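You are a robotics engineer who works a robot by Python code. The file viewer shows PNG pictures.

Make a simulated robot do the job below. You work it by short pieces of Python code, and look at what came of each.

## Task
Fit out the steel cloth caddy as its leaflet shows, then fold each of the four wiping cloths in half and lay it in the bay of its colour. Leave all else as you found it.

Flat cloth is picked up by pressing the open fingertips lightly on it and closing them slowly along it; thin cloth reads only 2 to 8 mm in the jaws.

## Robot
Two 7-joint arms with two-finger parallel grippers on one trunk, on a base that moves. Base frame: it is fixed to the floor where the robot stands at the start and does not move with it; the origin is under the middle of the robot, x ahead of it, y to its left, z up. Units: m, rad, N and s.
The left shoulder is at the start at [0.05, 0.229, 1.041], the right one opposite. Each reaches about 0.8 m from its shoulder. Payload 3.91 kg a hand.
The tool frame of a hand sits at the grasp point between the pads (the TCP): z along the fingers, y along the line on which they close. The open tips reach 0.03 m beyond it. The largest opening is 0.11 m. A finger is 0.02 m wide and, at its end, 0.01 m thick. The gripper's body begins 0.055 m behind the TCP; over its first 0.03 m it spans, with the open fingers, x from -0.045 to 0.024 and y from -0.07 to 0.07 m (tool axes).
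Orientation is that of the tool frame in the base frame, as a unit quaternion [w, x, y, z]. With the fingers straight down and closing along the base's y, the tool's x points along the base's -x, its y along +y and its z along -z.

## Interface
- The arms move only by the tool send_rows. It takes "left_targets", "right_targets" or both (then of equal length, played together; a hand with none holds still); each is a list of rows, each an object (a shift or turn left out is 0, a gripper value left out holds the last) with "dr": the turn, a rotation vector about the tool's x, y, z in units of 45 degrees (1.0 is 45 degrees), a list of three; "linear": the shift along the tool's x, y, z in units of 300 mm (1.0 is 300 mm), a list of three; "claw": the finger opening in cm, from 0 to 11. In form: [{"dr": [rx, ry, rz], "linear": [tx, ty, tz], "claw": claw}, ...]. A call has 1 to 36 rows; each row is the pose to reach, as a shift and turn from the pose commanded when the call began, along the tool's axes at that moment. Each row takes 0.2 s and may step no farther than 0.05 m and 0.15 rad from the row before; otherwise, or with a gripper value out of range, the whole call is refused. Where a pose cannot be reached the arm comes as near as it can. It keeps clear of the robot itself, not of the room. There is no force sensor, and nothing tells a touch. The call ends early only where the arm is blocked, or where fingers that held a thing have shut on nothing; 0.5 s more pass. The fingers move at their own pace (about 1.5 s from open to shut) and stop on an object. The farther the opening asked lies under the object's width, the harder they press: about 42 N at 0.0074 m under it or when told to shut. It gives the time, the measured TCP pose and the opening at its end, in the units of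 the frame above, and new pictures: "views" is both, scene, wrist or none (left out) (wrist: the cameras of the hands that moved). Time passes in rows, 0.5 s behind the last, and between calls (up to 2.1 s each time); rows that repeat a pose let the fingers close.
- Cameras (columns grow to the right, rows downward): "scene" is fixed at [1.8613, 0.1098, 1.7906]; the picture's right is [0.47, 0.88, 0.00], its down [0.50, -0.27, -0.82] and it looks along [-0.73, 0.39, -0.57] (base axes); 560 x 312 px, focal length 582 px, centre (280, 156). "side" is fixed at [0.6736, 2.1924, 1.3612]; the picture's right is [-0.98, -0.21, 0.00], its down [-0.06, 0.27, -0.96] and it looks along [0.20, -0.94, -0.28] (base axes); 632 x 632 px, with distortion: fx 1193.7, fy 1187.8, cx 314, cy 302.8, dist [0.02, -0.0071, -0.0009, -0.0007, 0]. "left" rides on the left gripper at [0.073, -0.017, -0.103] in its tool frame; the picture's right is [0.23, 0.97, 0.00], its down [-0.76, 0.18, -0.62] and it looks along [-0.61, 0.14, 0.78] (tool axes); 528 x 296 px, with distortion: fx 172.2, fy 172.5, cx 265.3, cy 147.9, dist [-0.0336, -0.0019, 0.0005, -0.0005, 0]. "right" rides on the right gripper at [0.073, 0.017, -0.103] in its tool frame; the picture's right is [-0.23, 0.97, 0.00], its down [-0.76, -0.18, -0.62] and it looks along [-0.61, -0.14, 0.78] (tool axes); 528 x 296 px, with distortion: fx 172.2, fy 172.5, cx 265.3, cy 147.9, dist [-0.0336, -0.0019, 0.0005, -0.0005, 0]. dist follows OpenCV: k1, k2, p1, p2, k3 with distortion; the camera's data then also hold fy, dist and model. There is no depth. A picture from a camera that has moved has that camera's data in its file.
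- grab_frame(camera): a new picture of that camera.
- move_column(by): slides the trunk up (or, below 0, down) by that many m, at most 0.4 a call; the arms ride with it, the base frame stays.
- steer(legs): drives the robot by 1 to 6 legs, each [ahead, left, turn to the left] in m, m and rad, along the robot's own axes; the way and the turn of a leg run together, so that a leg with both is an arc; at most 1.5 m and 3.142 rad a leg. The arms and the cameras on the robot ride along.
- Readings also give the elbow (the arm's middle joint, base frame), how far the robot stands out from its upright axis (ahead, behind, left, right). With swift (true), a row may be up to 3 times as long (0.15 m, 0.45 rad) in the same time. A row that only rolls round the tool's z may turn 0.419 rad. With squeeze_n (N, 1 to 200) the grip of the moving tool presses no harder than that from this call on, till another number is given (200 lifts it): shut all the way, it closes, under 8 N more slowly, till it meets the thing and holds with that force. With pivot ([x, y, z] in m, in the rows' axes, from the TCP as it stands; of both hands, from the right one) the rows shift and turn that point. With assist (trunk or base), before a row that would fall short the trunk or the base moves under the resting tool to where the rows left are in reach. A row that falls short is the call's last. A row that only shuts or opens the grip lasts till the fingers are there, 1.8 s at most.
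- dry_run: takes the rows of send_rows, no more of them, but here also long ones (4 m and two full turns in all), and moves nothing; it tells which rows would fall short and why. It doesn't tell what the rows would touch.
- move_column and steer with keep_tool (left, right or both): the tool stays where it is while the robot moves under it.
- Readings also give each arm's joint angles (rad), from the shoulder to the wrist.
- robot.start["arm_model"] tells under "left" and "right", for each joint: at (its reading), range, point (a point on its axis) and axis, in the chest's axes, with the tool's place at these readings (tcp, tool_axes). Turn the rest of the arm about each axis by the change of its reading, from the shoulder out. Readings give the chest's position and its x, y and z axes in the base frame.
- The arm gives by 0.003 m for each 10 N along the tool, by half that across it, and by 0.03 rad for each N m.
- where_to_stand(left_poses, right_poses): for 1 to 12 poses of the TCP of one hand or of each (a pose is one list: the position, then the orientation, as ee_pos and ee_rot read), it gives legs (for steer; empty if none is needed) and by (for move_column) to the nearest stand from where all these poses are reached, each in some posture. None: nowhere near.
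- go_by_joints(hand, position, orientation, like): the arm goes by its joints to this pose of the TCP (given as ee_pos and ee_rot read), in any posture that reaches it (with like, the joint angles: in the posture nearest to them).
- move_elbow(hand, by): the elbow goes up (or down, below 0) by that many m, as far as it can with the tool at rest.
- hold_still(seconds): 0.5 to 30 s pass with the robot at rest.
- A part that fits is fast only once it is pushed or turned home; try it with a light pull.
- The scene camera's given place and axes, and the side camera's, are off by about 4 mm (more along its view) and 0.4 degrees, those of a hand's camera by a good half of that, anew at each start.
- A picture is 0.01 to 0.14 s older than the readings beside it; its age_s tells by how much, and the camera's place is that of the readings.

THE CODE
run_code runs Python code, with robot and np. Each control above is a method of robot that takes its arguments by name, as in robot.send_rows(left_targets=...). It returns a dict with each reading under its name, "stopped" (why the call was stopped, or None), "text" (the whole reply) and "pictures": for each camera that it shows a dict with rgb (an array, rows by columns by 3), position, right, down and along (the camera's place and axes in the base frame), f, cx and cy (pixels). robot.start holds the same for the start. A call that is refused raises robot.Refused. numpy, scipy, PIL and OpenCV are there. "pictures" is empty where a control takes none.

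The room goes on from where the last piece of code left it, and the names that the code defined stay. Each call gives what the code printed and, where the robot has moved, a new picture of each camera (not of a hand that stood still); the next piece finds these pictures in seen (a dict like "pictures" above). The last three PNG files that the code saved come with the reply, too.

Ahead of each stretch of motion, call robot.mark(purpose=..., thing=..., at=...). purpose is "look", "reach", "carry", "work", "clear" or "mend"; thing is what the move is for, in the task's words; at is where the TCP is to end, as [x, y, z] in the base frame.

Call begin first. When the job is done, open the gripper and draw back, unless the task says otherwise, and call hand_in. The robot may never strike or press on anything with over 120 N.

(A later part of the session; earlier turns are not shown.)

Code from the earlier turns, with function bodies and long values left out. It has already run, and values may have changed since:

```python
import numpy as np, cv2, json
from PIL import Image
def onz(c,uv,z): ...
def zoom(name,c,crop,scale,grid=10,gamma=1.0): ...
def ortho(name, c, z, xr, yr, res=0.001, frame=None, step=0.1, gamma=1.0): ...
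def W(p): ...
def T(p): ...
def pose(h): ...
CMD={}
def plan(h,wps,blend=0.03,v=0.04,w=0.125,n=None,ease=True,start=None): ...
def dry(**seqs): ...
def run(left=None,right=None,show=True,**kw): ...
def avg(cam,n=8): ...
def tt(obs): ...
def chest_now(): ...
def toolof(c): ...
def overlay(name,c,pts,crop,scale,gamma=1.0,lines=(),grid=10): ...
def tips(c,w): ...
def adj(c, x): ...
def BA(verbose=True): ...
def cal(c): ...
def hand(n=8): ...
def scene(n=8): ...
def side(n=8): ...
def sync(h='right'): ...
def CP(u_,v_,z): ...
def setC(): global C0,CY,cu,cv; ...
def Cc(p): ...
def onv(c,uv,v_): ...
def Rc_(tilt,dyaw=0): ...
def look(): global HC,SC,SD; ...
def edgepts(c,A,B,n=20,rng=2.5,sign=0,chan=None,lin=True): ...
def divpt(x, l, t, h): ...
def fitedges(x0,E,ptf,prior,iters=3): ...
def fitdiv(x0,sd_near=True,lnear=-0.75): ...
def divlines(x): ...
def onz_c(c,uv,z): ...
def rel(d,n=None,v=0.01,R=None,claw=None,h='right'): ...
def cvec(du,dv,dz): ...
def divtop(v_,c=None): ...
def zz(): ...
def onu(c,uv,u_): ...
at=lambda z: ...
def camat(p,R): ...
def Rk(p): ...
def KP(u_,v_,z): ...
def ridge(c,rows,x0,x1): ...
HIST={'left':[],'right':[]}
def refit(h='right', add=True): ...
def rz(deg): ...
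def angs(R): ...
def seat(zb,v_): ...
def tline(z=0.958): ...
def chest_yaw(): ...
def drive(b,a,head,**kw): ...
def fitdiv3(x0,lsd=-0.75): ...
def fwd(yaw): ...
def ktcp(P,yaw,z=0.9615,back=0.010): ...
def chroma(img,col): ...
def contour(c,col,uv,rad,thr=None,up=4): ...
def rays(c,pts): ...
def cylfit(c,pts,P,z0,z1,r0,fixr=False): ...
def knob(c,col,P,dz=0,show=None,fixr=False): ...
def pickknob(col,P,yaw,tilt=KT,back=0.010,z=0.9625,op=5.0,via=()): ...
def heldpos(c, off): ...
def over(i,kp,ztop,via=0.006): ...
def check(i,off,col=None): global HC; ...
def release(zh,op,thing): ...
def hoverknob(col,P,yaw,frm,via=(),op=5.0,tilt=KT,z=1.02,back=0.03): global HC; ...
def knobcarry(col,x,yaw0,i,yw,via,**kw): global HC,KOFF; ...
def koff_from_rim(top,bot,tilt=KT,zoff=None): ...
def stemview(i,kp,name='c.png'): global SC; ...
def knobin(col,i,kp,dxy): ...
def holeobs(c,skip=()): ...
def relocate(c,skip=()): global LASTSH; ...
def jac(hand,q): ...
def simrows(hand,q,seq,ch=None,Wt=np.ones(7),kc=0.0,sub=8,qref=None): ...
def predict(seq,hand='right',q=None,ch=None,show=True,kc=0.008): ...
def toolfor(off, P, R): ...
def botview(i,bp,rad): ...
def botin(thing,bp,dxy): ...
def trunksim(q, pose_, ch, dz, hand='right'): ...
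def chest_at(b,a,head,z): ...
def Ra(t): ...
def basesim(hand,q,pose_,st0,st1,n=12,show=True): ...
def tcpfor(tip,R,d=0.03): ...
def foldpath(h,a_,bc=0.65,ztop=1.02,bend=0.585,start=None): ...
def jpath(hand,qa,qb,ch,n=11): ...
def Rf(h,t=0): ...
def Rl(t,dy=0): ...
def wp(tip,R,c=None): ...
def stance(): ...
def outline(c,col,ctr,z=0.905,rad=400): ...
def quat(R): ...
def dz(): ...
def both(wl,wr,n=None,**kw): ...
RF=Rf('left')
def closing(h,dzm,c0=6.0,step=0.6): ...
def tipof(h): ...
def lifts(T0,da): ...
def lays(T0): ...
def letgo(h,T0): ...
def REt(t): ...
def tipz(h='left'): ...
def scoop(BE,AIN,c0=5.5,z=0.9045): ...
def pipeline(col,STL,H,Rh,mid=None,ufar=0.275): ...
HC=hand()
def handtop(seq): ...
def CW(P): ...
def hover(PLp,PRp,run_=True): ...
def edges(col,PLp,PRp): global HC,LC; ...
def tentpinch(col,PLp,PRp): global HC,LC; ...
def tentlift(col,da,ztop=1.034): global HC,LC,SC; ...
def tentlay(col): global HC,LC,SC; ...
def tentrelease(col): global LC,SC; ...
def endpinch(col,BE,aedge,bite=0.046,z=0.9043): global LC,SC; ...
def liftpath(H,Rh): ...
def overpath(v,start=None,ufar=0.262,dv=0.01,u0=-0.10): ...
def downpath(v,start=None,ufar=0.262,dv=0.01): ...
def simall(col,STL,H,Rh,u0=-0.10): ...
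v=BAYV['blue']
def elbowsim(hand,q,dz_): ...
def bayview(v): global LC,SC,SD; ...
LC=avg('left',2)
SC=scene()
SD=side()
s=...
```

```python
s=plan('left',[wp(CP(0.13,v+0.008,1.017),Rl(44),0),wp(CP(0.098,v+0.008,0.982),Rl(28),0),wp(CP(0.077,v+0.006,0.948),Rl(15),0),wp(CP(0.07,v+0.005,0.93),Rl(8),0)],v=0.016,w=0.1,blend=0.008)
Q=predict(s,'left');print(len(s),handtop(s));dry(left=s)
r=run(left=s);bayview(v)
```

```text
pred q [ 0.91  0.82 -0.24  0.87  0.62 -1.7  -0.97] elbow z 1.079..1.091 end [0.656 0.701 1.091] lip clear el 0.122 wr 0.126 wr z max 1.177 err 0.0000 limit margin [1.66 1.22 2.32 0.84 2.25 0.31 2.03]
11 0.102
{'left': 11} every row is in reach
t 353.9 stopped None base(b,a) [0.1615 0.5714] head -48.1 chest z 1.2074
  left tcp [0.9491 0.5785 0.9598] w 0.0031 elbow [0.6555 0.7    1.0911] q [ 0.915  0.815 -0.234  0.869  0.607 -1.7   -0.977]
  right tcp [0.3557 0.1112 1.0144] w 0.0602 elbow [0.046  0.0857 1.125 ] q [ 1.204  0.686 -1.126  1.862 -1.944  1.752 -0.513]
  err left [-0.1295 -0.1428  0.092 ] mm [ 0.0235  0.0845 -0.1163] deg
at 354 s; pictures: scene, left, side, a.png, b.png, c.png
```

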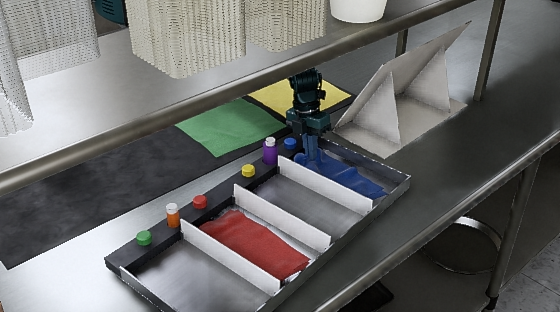

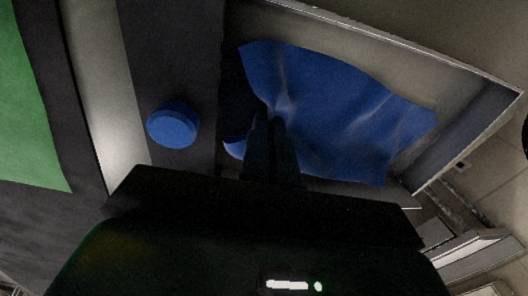

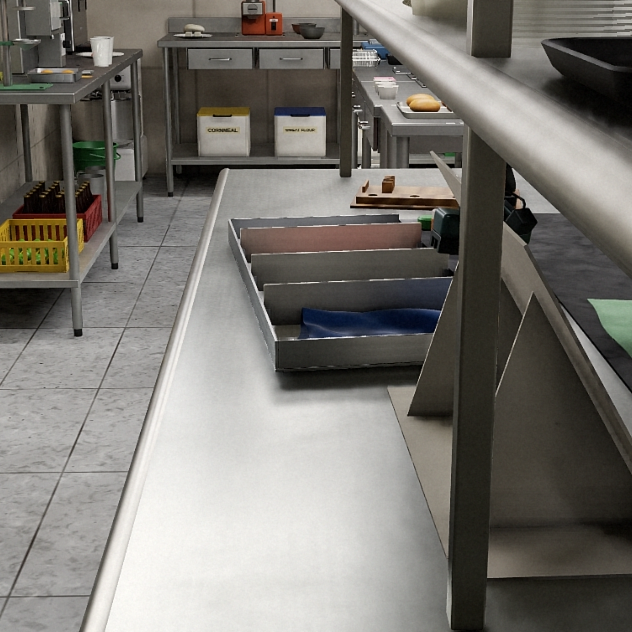

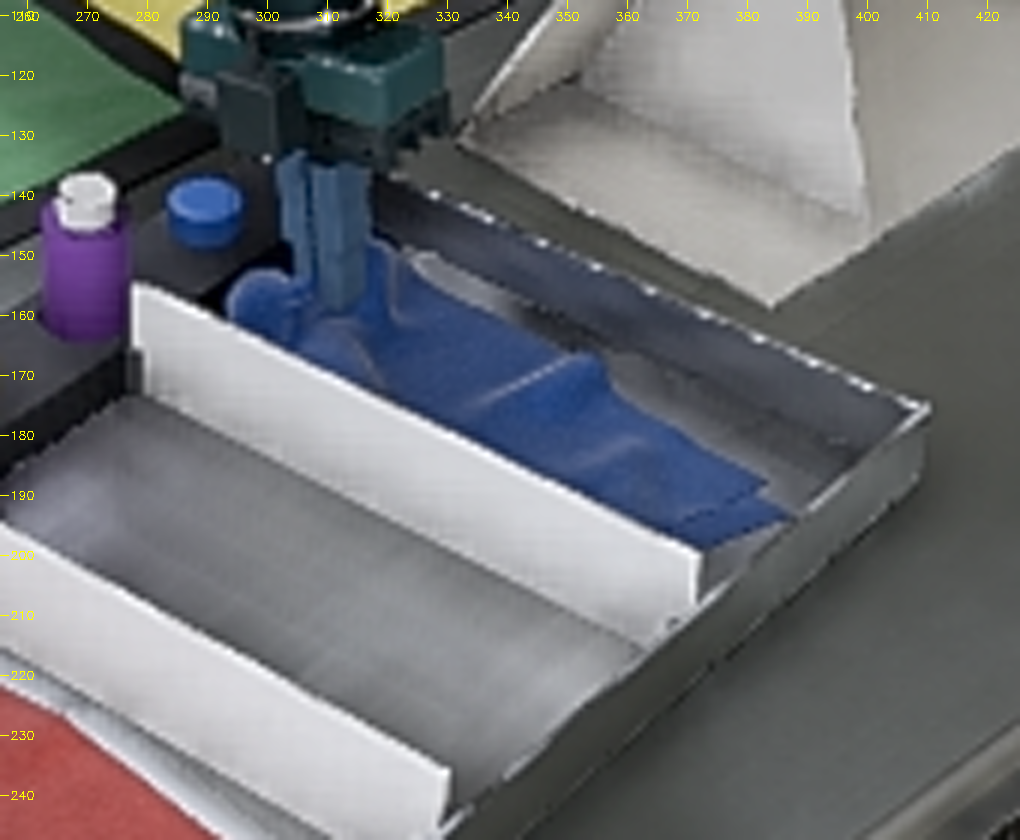

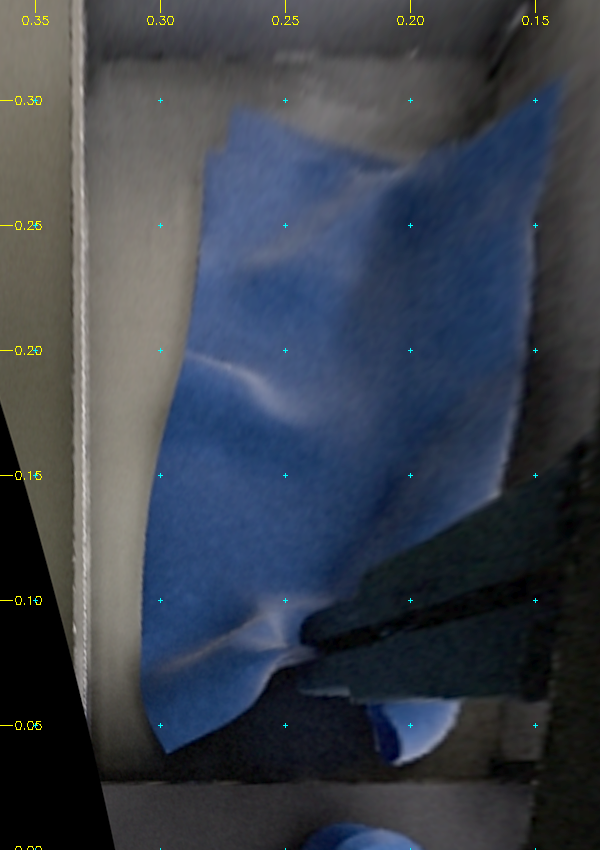

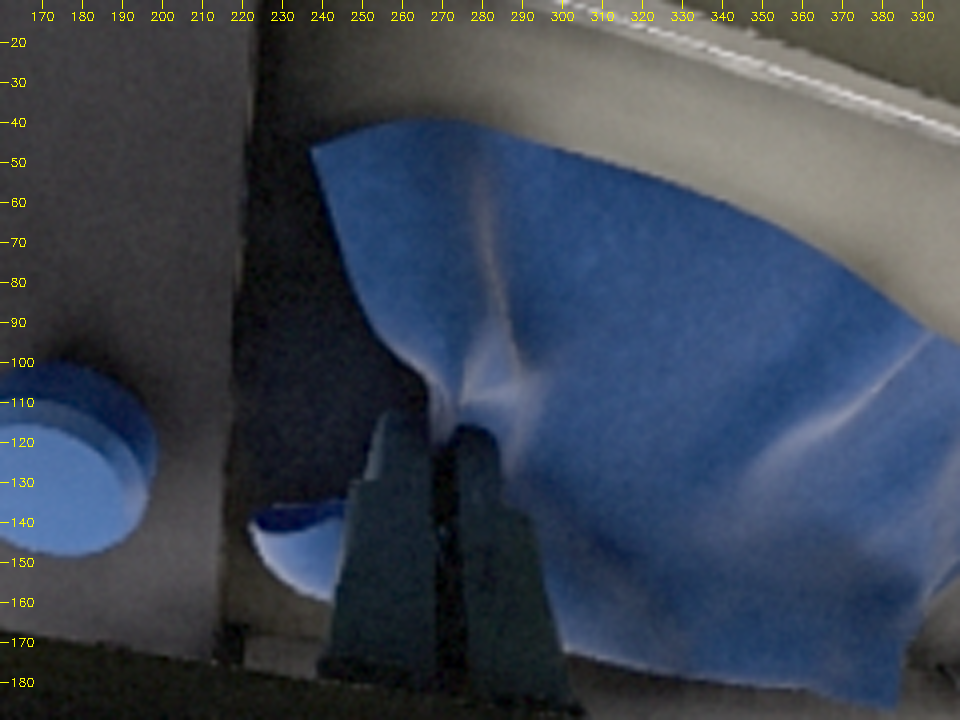

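```python
a=plan('left',[wp(CP(0.068,v+0.005,0.924),Rl(8),3.4)],n=1);a=[(a[0][0],a[0][1],3.4)]*3
b=plan('left',[wp(CP(0.072,v+0.005,0.96),Rl(12),3.6),wp(CP(0.15,v+0.008,0.965),Rl(38),3.6)],start=a[-1],v=0.025,blend=0.015)
s5=a+b;predict(s5,'left')
robot.mark(purpose='clear',thing='blue wiping cloth',at=s5[-1][0].tolist())
r=run(left=s5);refit('left');bayview(v);zoom('c.png',LC,(20,0,380,200),3,grid=20,gamma=0.6)
```

```text
pred q [ 0.78  0.88 -0.27  1.06  0.39 -1.32 -0.83] elbow z 1.078..1.091 end [0.647 0.73  1.078] lip clear el 0.122 wr 0.167 wr z max 1.171 err 0.0000 limit margin [1.74 1.22 2.3  0.85 2.25 0.29 2.03]
t 356.3 stopped None base(b,a) [0.1615 0.5714] head -48.1 chest z 1.2074
  left tcp [1.0141 0.5901 0.9884] w 0.037 elbow [0.6473 0.7296 1.0771] q [ 0.778  0.881 -0.262  1.059  0.386 -1.316 -0.836]
  right tcp [0.3556 0.1113 1.0145] w 0.0602 elbow [0.046  0.0857 1.125 ] q [ 1.204  0.686 -1.126  1.862 -1.944  1.752 -0.513]
  err left [ 0.0584 -0.0836 -0.2403] mm [ 0.0732 -0.0964 -0.0678] deg
at 356 s; pictures: scene, left, side, a.png, b.png, c.png
```

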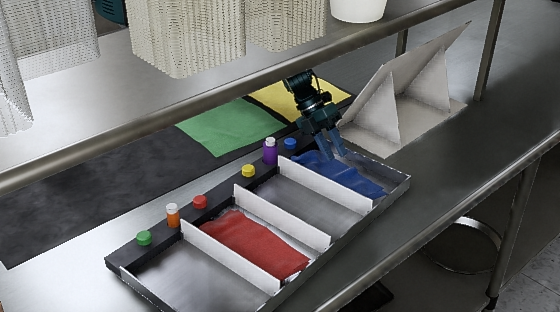

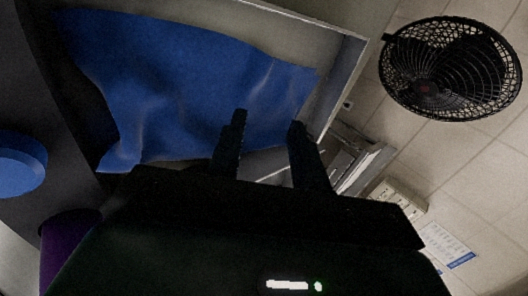

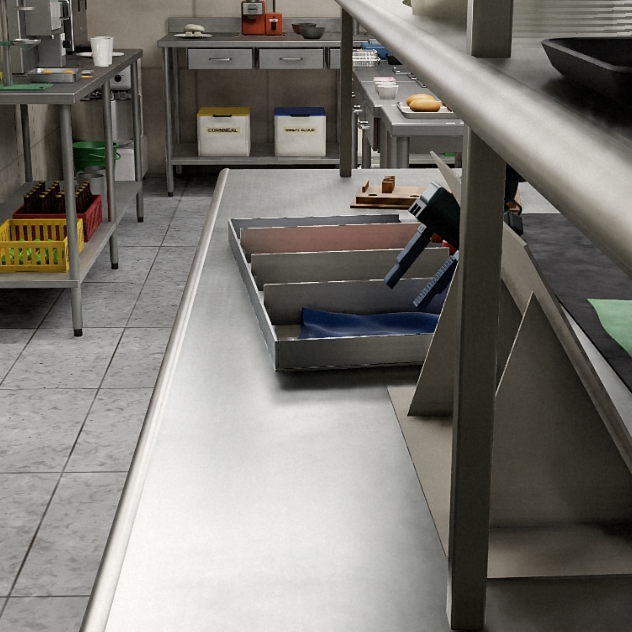

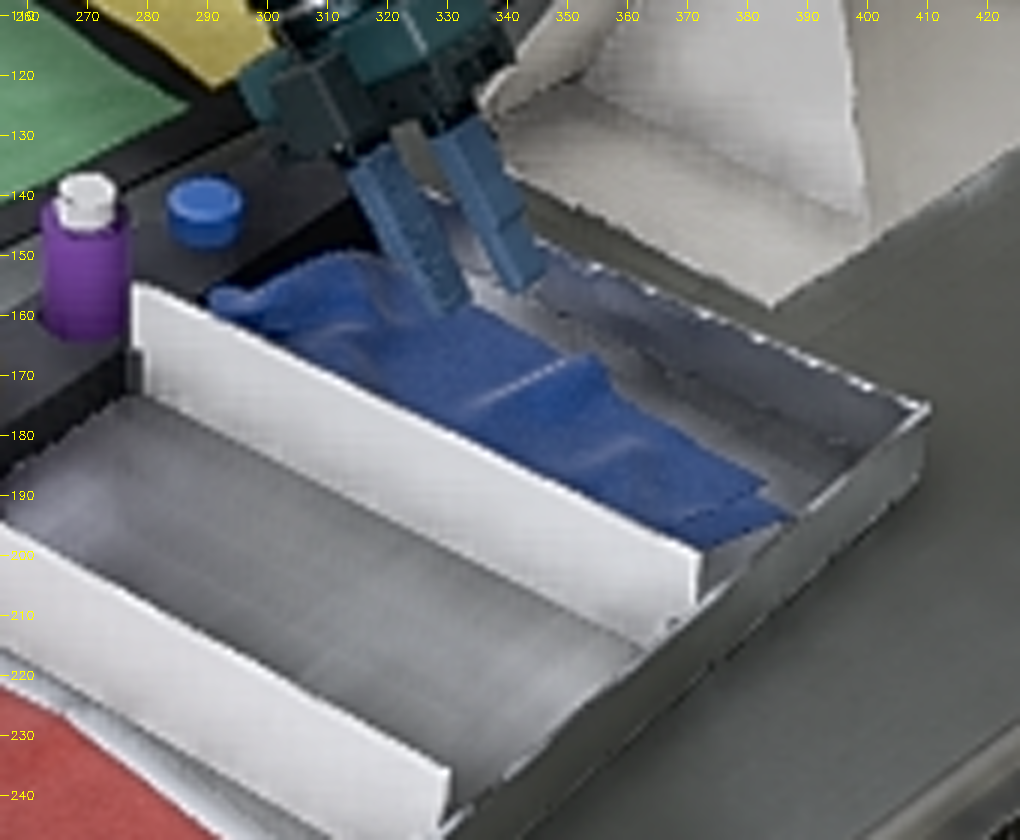

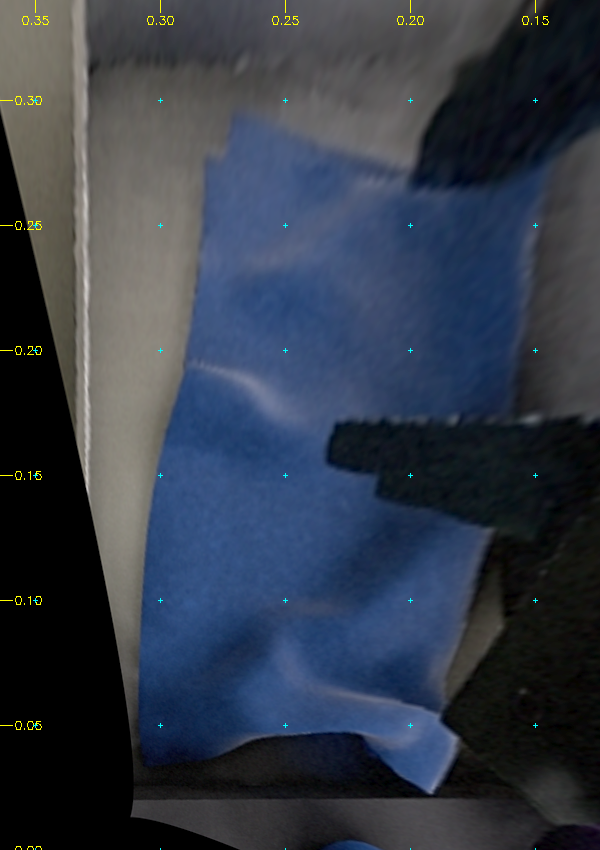

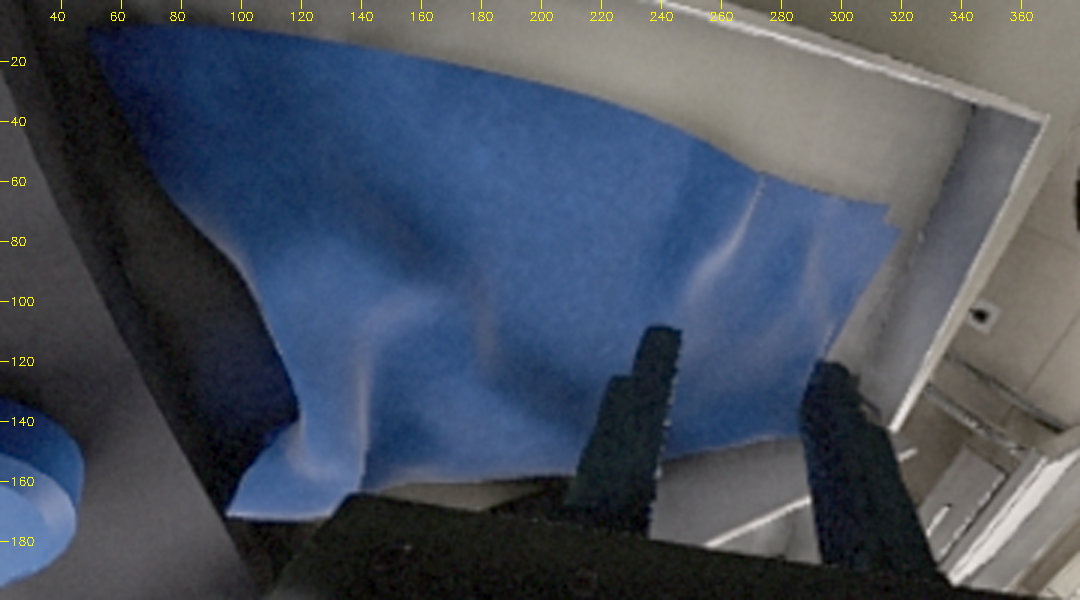

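```python
a=plan('left',[wp(CP(0.168,0.235,0.94),Rl(40,-3),0),wp(CP(0.174,0.227,0.924),Rl(40,-3),0),wp(CP(0.174,0.227,0.9147),Rl(40,-3),0)],n=6,blend=0.008)
a=[(p,R,0) for p,R,c in a]
b=plan('left',[wp(CP(0.19,0.246,0.9147),Rl(40,3),0)],start=a[-1],v=0.007)
s=a+b;print(len(a),len(b));predict(s,'left');dry(left=s)
robot.mark(purpose='work',thing='blue wiping cloth',at=s[-1][0].tolist())
r=run(left=s);print(dz());bayview(v);zoom('c.png',LC,(20,0,380,200),3,grid=20,gamma=0.6)
```

```text
6 5
pred q [ 0.95  0.75 -0.34  0.63  0.27 -1.05 -0.85] elbow z 1.075..1.089 end [0.655 0.678 1.089] lip clear el 0.125 wr 0.182 wr z max 1.132 err 0.0000 limit margin [1.74 1.16 2.22 0.6  2.48 0.72 2.1 ]
{'left': 11} every row is in reach
t 358.8 stopped None base(b,a) [0.1615 0.5714] head -48.1 chest z 1.2074
  left tcp [1.0531 0.5888 0.9385] w 0.0 elbow [0.6547 0.6787 1.0882] q [ 0.946  0.756 -0.337  0.641  0.264 -1.049 -0.848]
  right tcp [0.3554 0.1113 1.0145] w 0.0602 elbow [0.046  0.0857 1.125 ] q [ 1.204  0.686 -1.126  1.862 -1.944  1.752 -0.513]
  err left [-0.6914  0.3889  0.8187] mm [-0.0092 -0.0914  0.0377] deg
{'right': np.float64(1.7), 'left': np.float64(0.8)}
at 359 s; pictures: scene, left, side, a.png, b.png, c.png
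```

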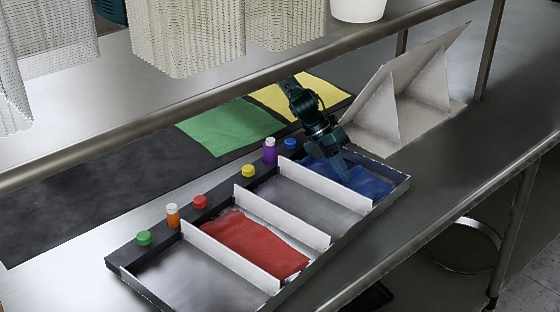

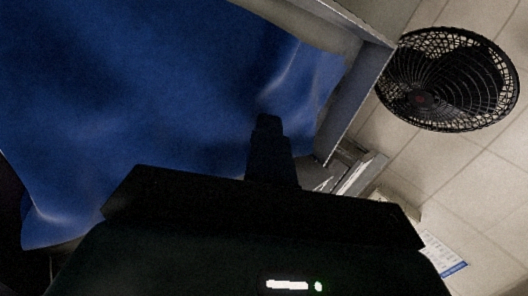

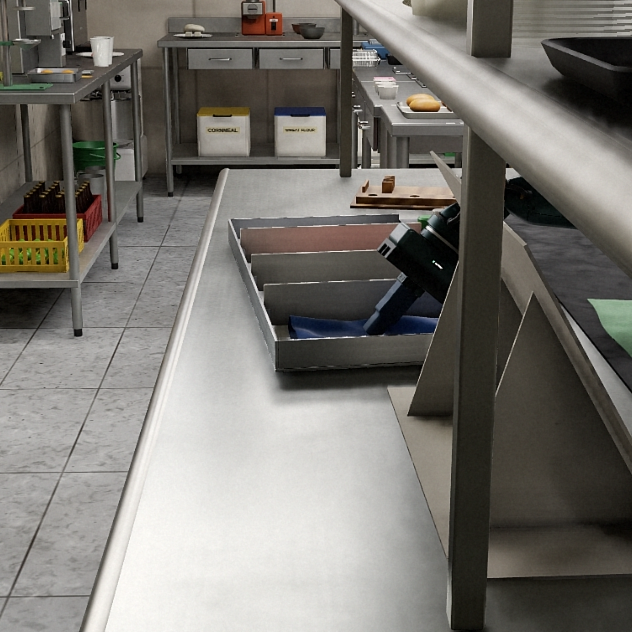

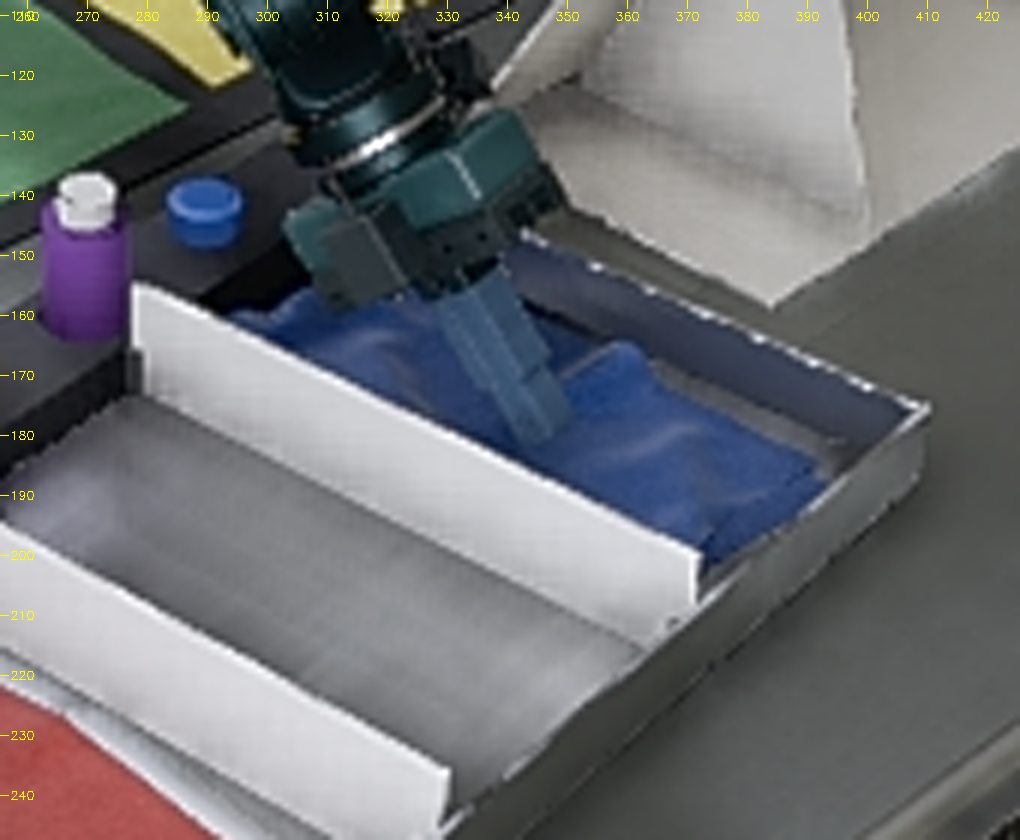

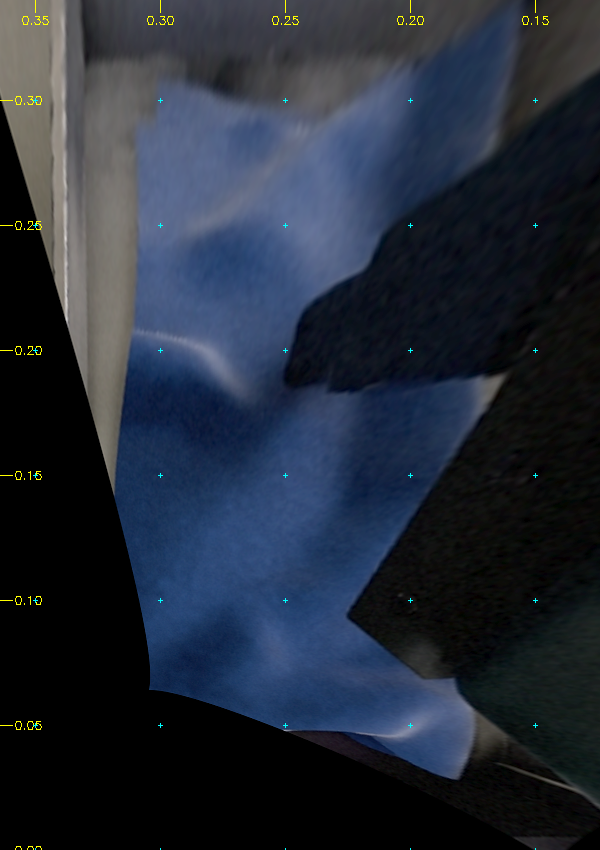

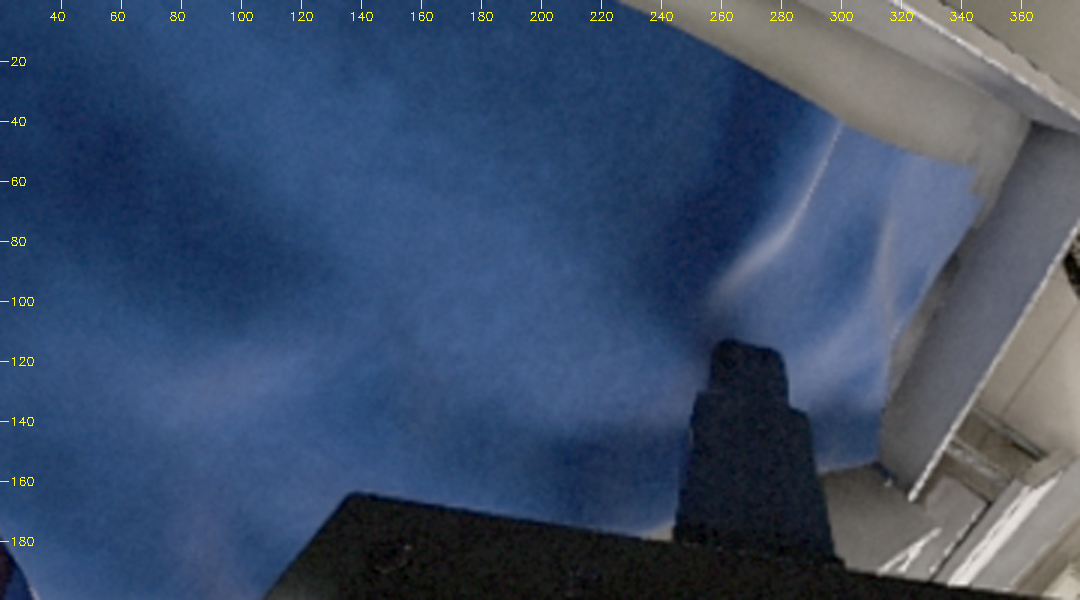

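```python
s=plan('left',[wp(CP(0.178,0.246,0.955),Rl(42,2),0),wp(CP(0.07,0.25,1.015),Rl(46),3)],blend=0.015,v=0.035)
predict(s,'left')
robot.mark(purpose='clear',thing='blue wiping cloth',at=s[-1][0].tolist())
r=run(left=s);refit('left');bayview(v);zoom('c.png',SD,(250,270,460,380),5,grid=20,gamma=0.7)
def rf2t(x,y,st=None):
    b,a,h,_=st or stance();h=np.radians(h);return np.array([b+x*np.cos(h)-y*np.sin(h),a+x*np.sin(h)+y*np.cos(h)])
hd=stance()[2];RH=rz(hd)@Rf('left',25);PH=np.r_[rf2t(0.57,0.13),0.975]
s=plan('left',[wp(CP(-0.06,0.245,1.022),Rl(50,-10),4),wp((0.76,0.43,1.005),Rl(42,-35),6),wp(PH,RH,6)],blend=0.03,v=0.04)
Q=predict(s,'left');print(PH,handtop(s));dry(left=s)
```

```text
pred q [ 0.5   1.01 -0.18  1.62  0.36 -1.53 -0.57] elbow z 1.067..1.085 end [0.627 0.788 1.069] lip clear el 0.129 wr 0.081 wr z max 1.168 err 0.0000 limit margin [1.46 1.19 2.24 0.72 2.5  0.47 2.17]
t 360.5 stopped None base(b,a) [0.1615 0.5714] head -48.1 chest z 1.2064
  left tcp [0.9311 0.5781 1.0365] w 0.0305 elbow [0.6275 0.7899 1.071 ] q [ 0.503  1.019 -0.194  1.627  0.365 -1.532 -0.555]
  right tcp [0.3557 0.1114 1.0146] w 0.0602 elbow [0.046  0.0857 1.125 ] q [ 1.206  0.686 -1.126  1.862 -1.943  1.754 -0.513]
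  err left [-0.81    0.8021  0.6602] mm [ 0.0219 -0.1577  0.137 ] deg
pred q [ 0.91  0.35 -0.74  1.66  0.58 -1.78 -0.82] elbow z 1.027..1.074 end [0.599 0.57  1.037] lip clear el 0.151 wr 0.049 wr z max 1.174 err 0.0001 limit margin [1.12 0.75 1.82 0.32 2.28 0.21 2.18]
[0.6387 0.2336 0.975 ] 0.093
{'left': 14} every row is in reach
at 361 s; pictures: scene, left, side, a.png, b.png, c.png
```

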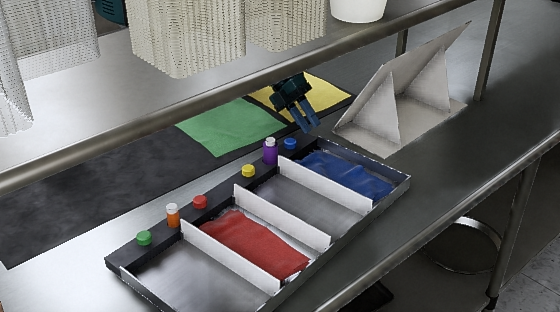

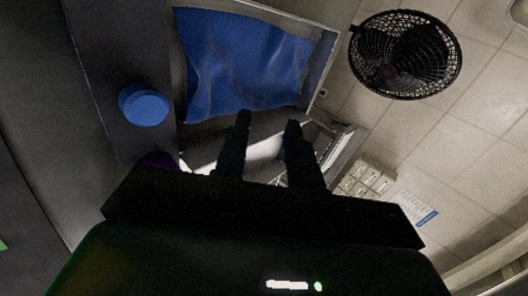

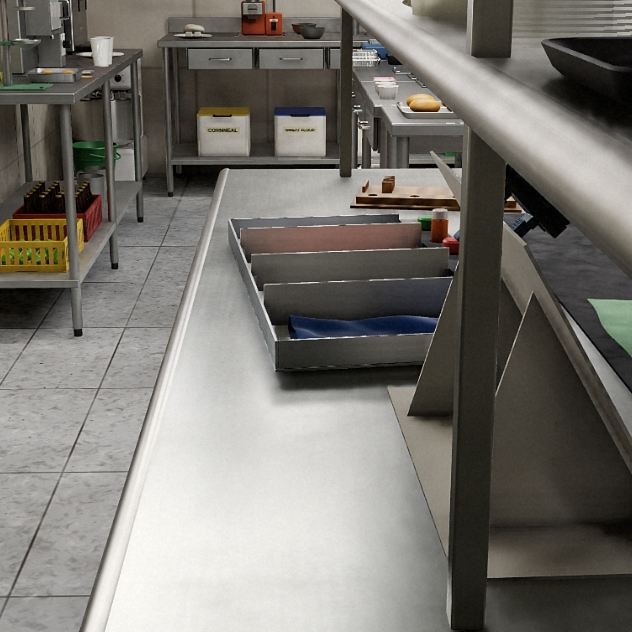

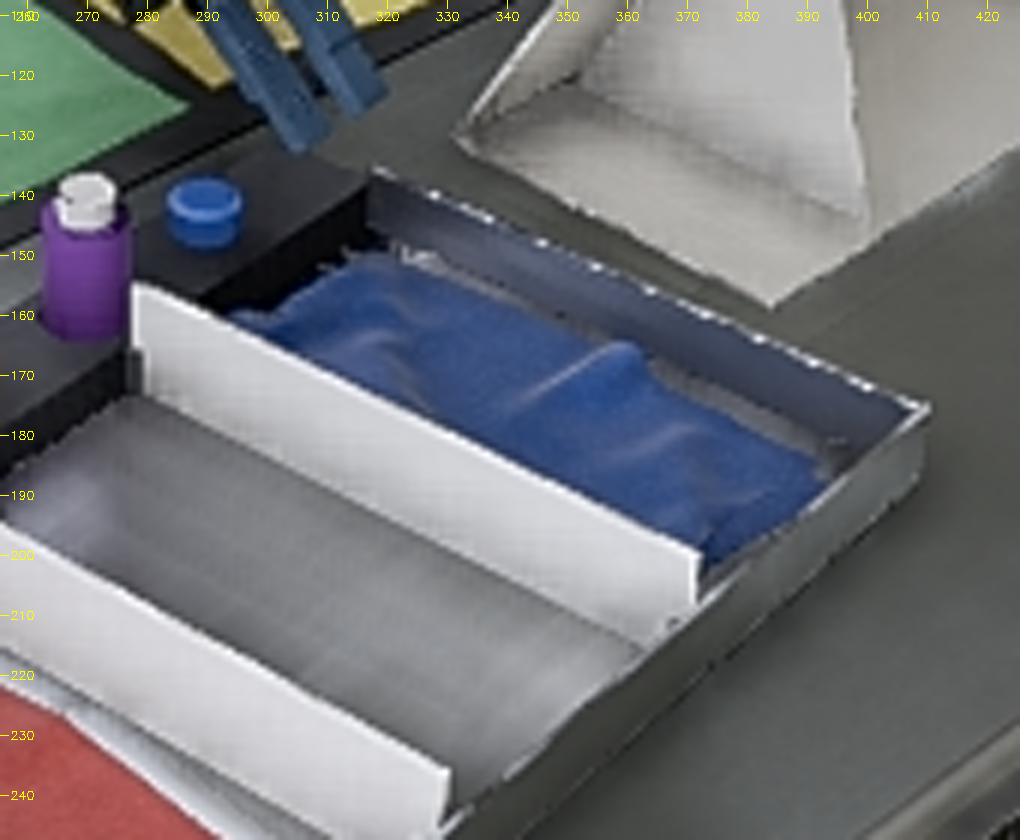

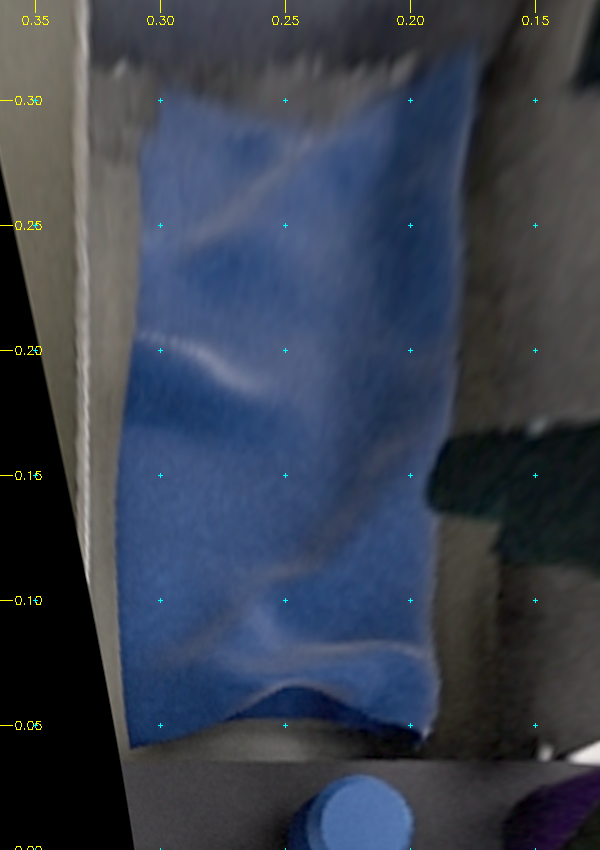

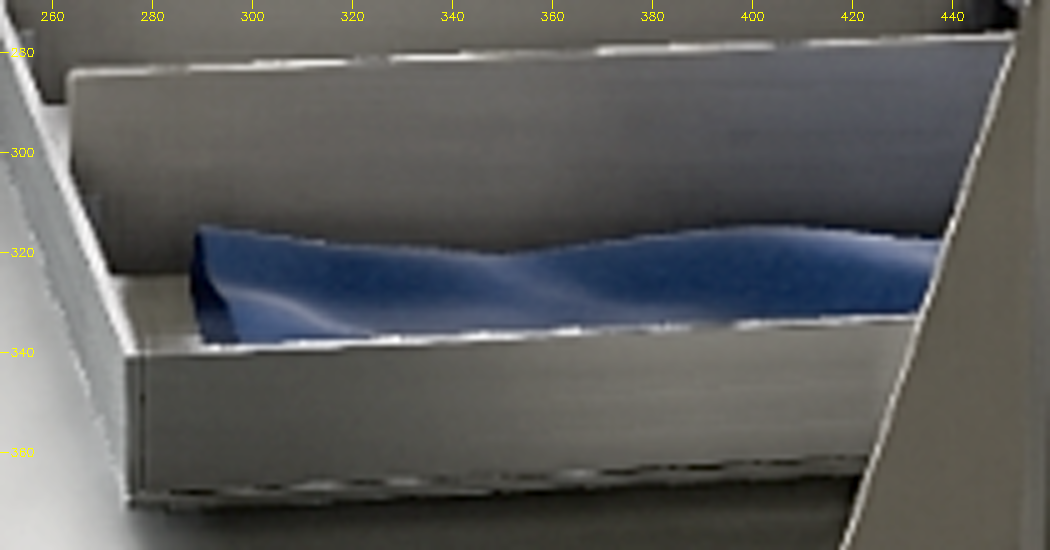

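```python
r=run(left=s);refit('left')
robot.mark(purpose='reach',thing='yellow wiping cloth',at=W(np.array([0.644,0.925,0.935])).tolist())
r=drive(0.09,0.815,0);print(r.get('cut short'))
PLp=np.array([0.644,0.925,0.934]);PRp=np.array([0.641,0.717,0.9348])
sl=plan('left',[(PLp+[0,0,0.03],RF,6)],n=6);sr=plan('right',[(PRp+[0,0,0.03],RF,6)],n=6)
predict(sl,'left');predict(sr);dry(left=sl,right=sr)
```

```text
t 363.7 stopped None base(b,a) [0.1615 0.5714] head -48.1 chest z 1.2064
  left tcp [0.6299 0.2427 1.003 ] w 0.061 elbow [0.5989 0.5687 1.0371] q [ 0.915  0.347 -0.742  1.663  0.576 -1.789 -0.824]
  right tcp [0.3558 0.1113 1.0145] w 0.0602 elbow [0.0469 0.0855 1.1249] q [ 1.206  0.686 -1.126  1.862 -1.943  1.754 -0.513]
  err left [-0.3017 -0.3869  0.8108] mm [ 0.2436 -0.0553 -0.0994] deg
t 366.6 stopped None base(b,a) [0.0917 0.804 ] head 0.2 chest z 1.2063
  left tcp [0.6494 0.937  1.0029] w 0.061 elbow [0.3854 1.1297 1.037 ] q [ 0.913  0.349 -0.738  1.665  0.576 -1.787 -0.824]
  right tcp [0.5645 0.644  1.0147] w 0.0602 elbow [0.3783 0.3958 1.1251] q [ 1.206  0.686 -1.126  1.862 -1.943  1.754 -0.513]
None
pred q [ 1.01  0.2  -0.73  1.25  0.77 -1.95 -0.92] elbow z 1.039..1.057 end [0.409 1.086 1.057] lip clear el 0.294 wr 0.071 wr z max 1.174 err 0.0000 limit margin [1.88 0.6  1.83 0.89 2.09 0.06 2.08]
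pred q [ 1.27  0.3  -1.24  1.23 -1.92  1.7  -0.72] elbow z 1.121..1.124 end [0.43  0.505 1.124] lip clear el 0.239 wr 0.071 wr z max 1.195 err 0.0000 limit margin [1.69 0.7  1.33 0.71 0.92 0.26 2.28]
{'left': 6, 'right': 6} every row is in reach
at 367 s; pictures: scene, right, left, side
```

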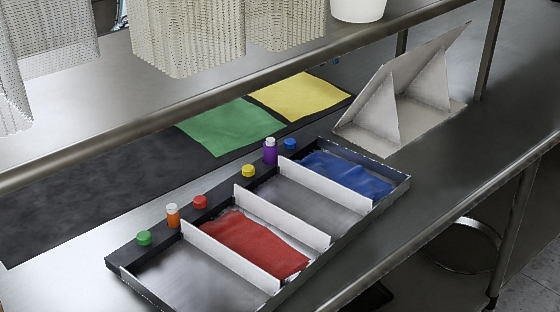

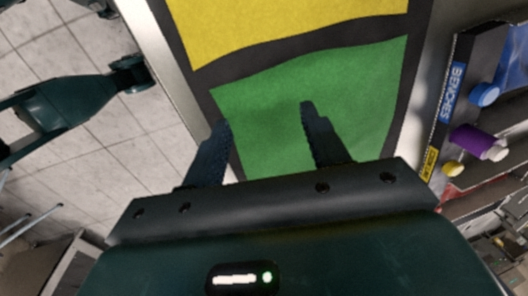

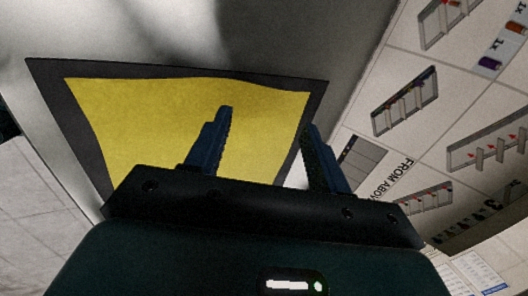

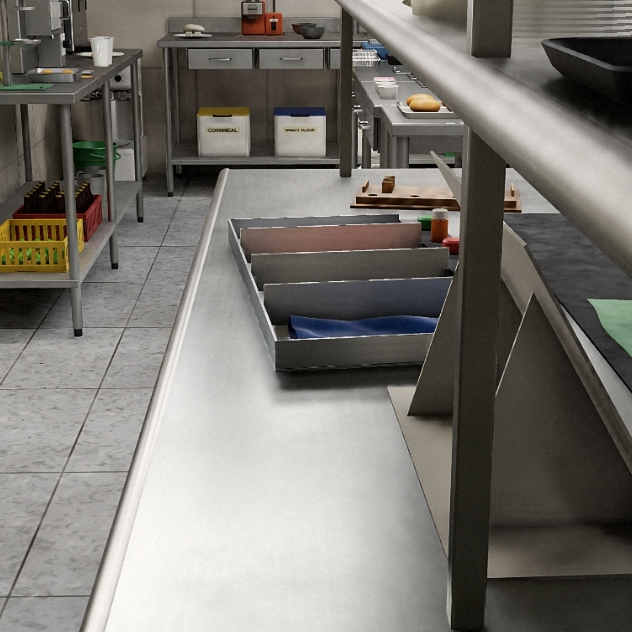

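```python
r=run(left=sl,right=sr);refit('left');refit('right');edges('yellow',PLp,PRp)
```

```text
t 368.3 stopped None base(b,a) [0.0916 0.8042] head 0.2 chest z 1.2067
  left tcp [0.6444 0.9255 0.9645] w 0.061 elbow [0.4141 1.0994 1.0711] q [ 1.065  0.251 -0.843  1.25   0.885 -1.899 -0.869]
  right tcp [0.641  0.7175 0.9672] w 0.0602 elbow [0.4301 0.5057 1.122 ] q [ 1.264  0.297 -1.213  1.227 -1.939  1.712 -0.723]
  err left [0.3899 0.4807 0.5   ] mm [0.1086 0.232  0.096 ] deg
  err right [-0.0498  0.4936  2.4   ] mm [ 0.     -0.     -0.0649] deg
L b 0.5140..0.7710 mid 0.6425 edge a 0.9480
R b 0.5140..0.7620 mid 0.6380 edge a 0.6890
at 368 s; pictures: scene, right, left, side, a.png
```

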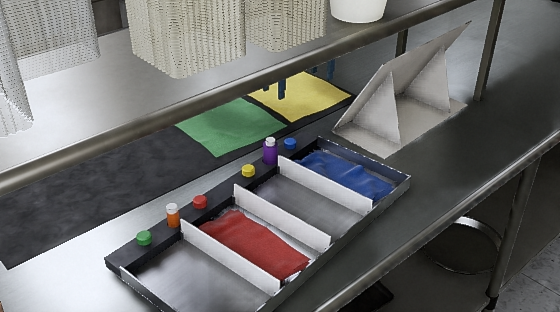

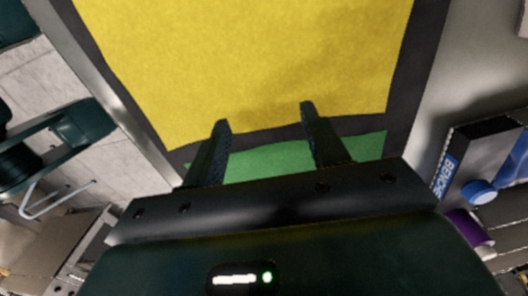

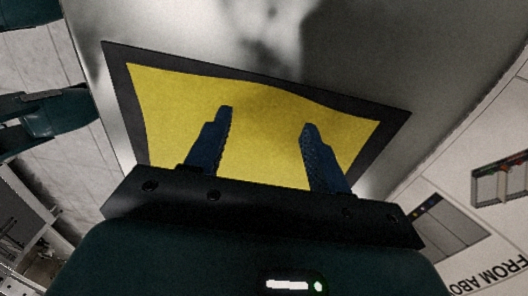

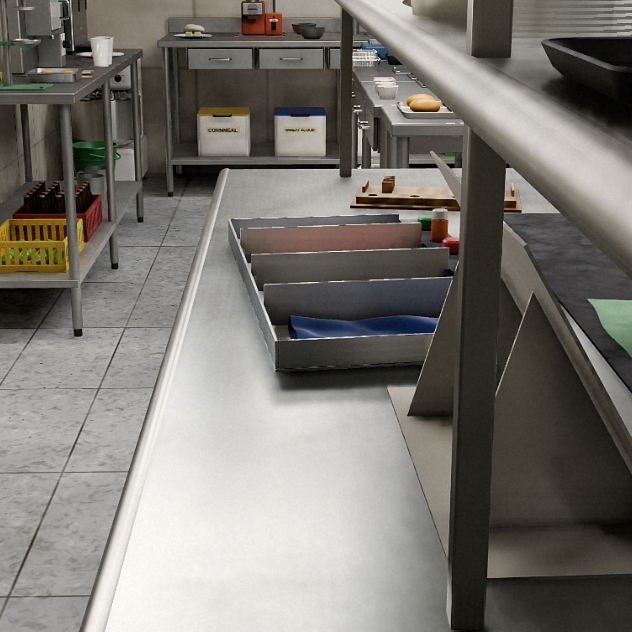

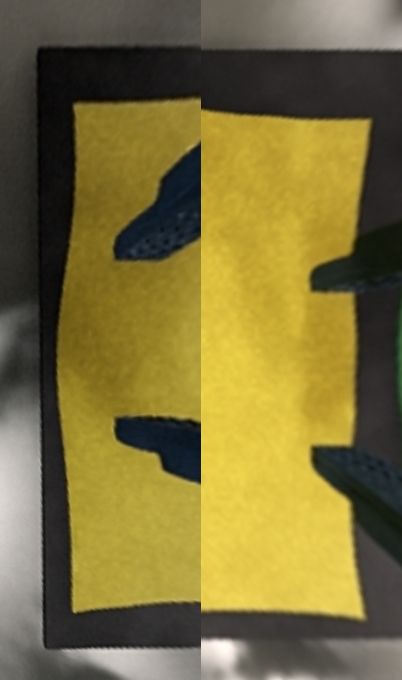

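```python
CMD['right']=pose('right');HIST['right']=[]
def tentpinch(col,PLp,PRp,press={'left':2.4,'right':1.9}):
    global LC,HC
    sl,sr=both([(PLp,RF,6)],[(PRp,RF,6)],n=4)
    r=run(left=sl,right=sr,show=False);d=dz();print('touch',d)
    if min(d.values())<0.7: print('no touch');return False
    robot.mark(purpose='work',thing=col+' wiping cloth',at=W(PLp).tolist())
    def cl(h):
        p,R=CMD[h];p=p+[0,0,(d[h]-press[h])/1000];return [(p,R,c) for c in(5.5,4.9,4.2,3.5,2.8,2.1,1.3,0)]
    r=run(left=cl('left'),right=cl('right'));print(dz())
    LC=avg('left',4);HC=hand(4)
    A=ortho(None,LC,0.906,(0.48,0.82),(PLp[1]-0.1,PLp[1]+0.08),0.0005,frame=W,step=0);B=ortho(None,HC,0.906,(0.48,0.82),(PRp[1]-0.08,PRp[1]+0.1),0.0005,frame=W,step=0)
    im=np.hstack([A,B]).copy()
    for b_ in np.arange(0.5,0.81,0.05):
        y=int((0.82-b_)/0.0005);cv2.line(im,(0,y),(im.shape[1],y),(0,255,255),1);cv2.putText(im,'%.2f'%b_,(2,y-2),0,.4,(255,255,0),1)
    Image.fromarray(im).save('a.png');return True
PLp=np.array([0.642,0.917,0.9336]);PRp=np.array([0.638,0.714,0.9348])
tentpinch('yellow',PLp,PRp)
```

```text
touch {'right': np.float64(2.2), 'left': np.float64(2.4)}
t 377.6 stopped None base(b,a) [0.0916 0.8042] head 0.2 chest z 1.2068
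  left tcp [0.6412 0.9173 0.9361] w 0.0084 elbow [0.4086 1.0944 1.059 ] q [ 1.021  0.237 -0.864  1.232  0.857 -1.84  -0.874]
  right tcp [0.637  0.7145 0.9372] w 0.0034 elbow [0.4247 0.5016 1.1081] q [ 1.215  0.311 -1.234  1.232 -1.96   1.651 -0.731]
  err left [-0.7794  0.2901  2.5   ] mm [-0.1609  0.0188 -0.3156] deg
  err right [-1.0381  0.5316  2.1   ] mm [ 0.3931 -0.1274  0.3469] deg
{'right': np.float64(2.1), 'left': np.float64(2.5)}
at 378 s; pictures: scene, right, left, side, a.png
```

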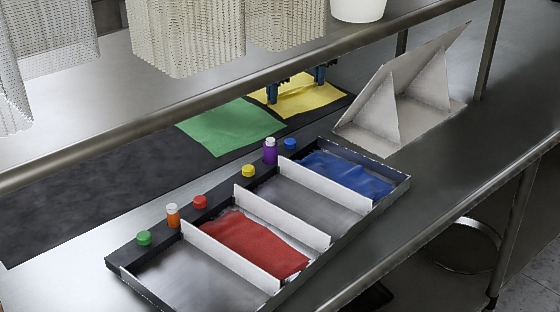

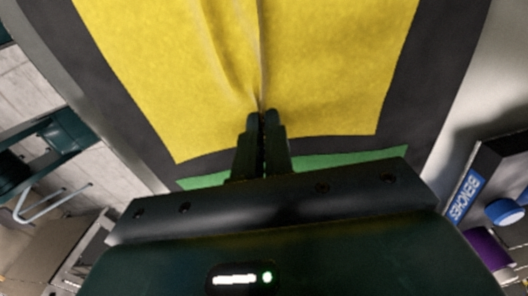

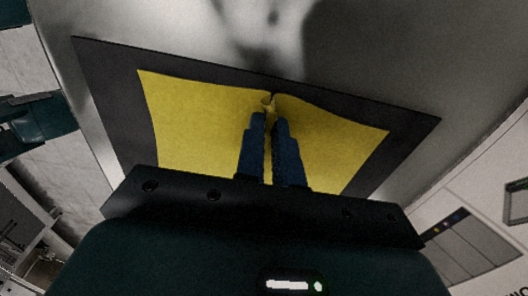

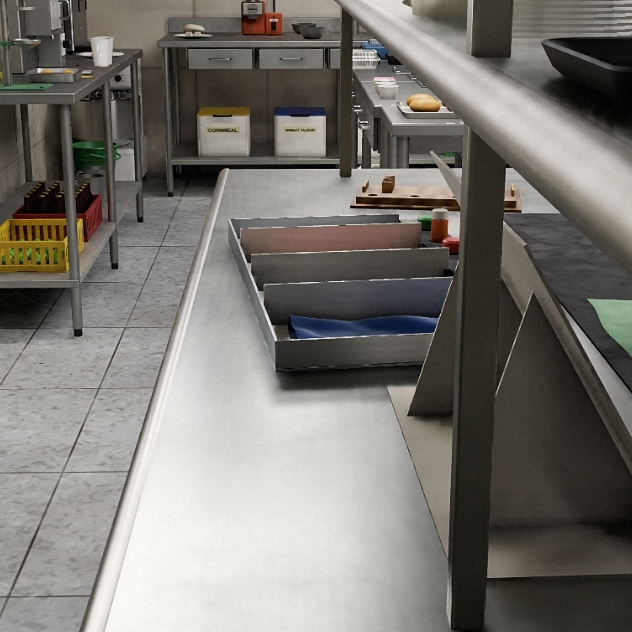

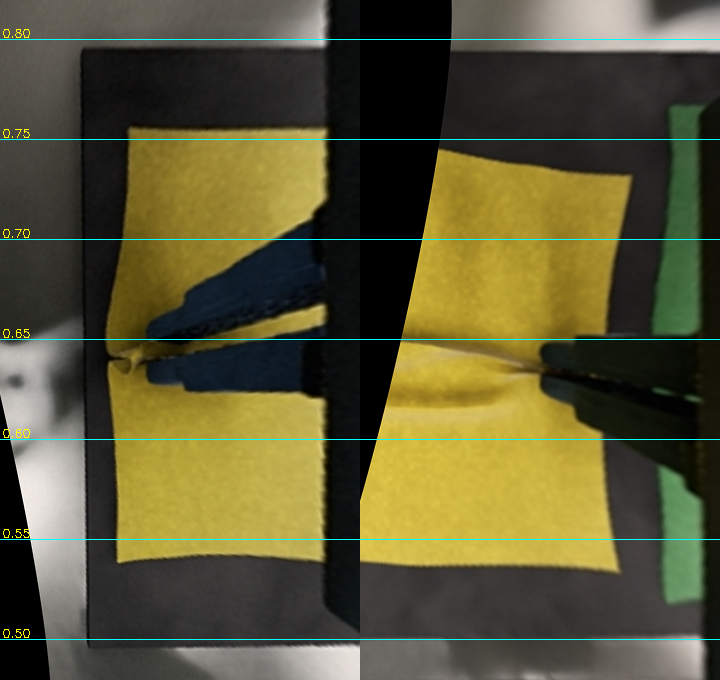

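```python
tentlift('yellow',-0.004,1.036);zoom('b.png',SC,(220,40,370,140),7,grid=10)
```

```text
pred q [ 1.04  0.4  -0.89  1.76  0.51 -1.67 -0.67] elbow z 1.059..1.070 end [0.399 1.142 1.07 ] lip clear el 0.293 wr 0.084 wr z max 1.205 err 0.0000 limit margin [1.93 0.64 1.68 0.75 2.01 0.16 2.13]
pred q [ 1.35  0.52 -1.3   1.77 -2.38  1.49 -0.41] elbow z 1.110..1.150 end [0.412 0.442 1.15 ] lip clear el 0.244 wr 0.086 wr z max 1.205 err 0.0000 limit margin [1.62 0.71 1.27 0.75 0.48 0.35 2.27]
t 381.0 stopped None base(b,a) [0.0916 0.8042] head 0.2 chest z 1.2067
  left tcp [0.6624 0.9132 1.0594] w 0.0076 elbow [0.4001 1.1414 1.0691] q [ 1.038  0.396 -0.888  1.77   0.51  -1.674 -0.674]
  right tcp [0.6584 0.7092 1.0581] w 0.0034 elbow [0.4108 0.4425 1.141 ] q [ 1.312  0.518 -1.255  1.775 -2.396  1.506 -0.429]
  err left [-0.2681  0.1969  0.4187] mm [ 0.1886 -0.1415 -0.0937] deg
  err right [-0.3163 -0.8444 -0.8813] mm [0.3319 0.0717 0.301 ] deg
at 382 s; pictures: scene, right, left, side, a.png, b.png
```

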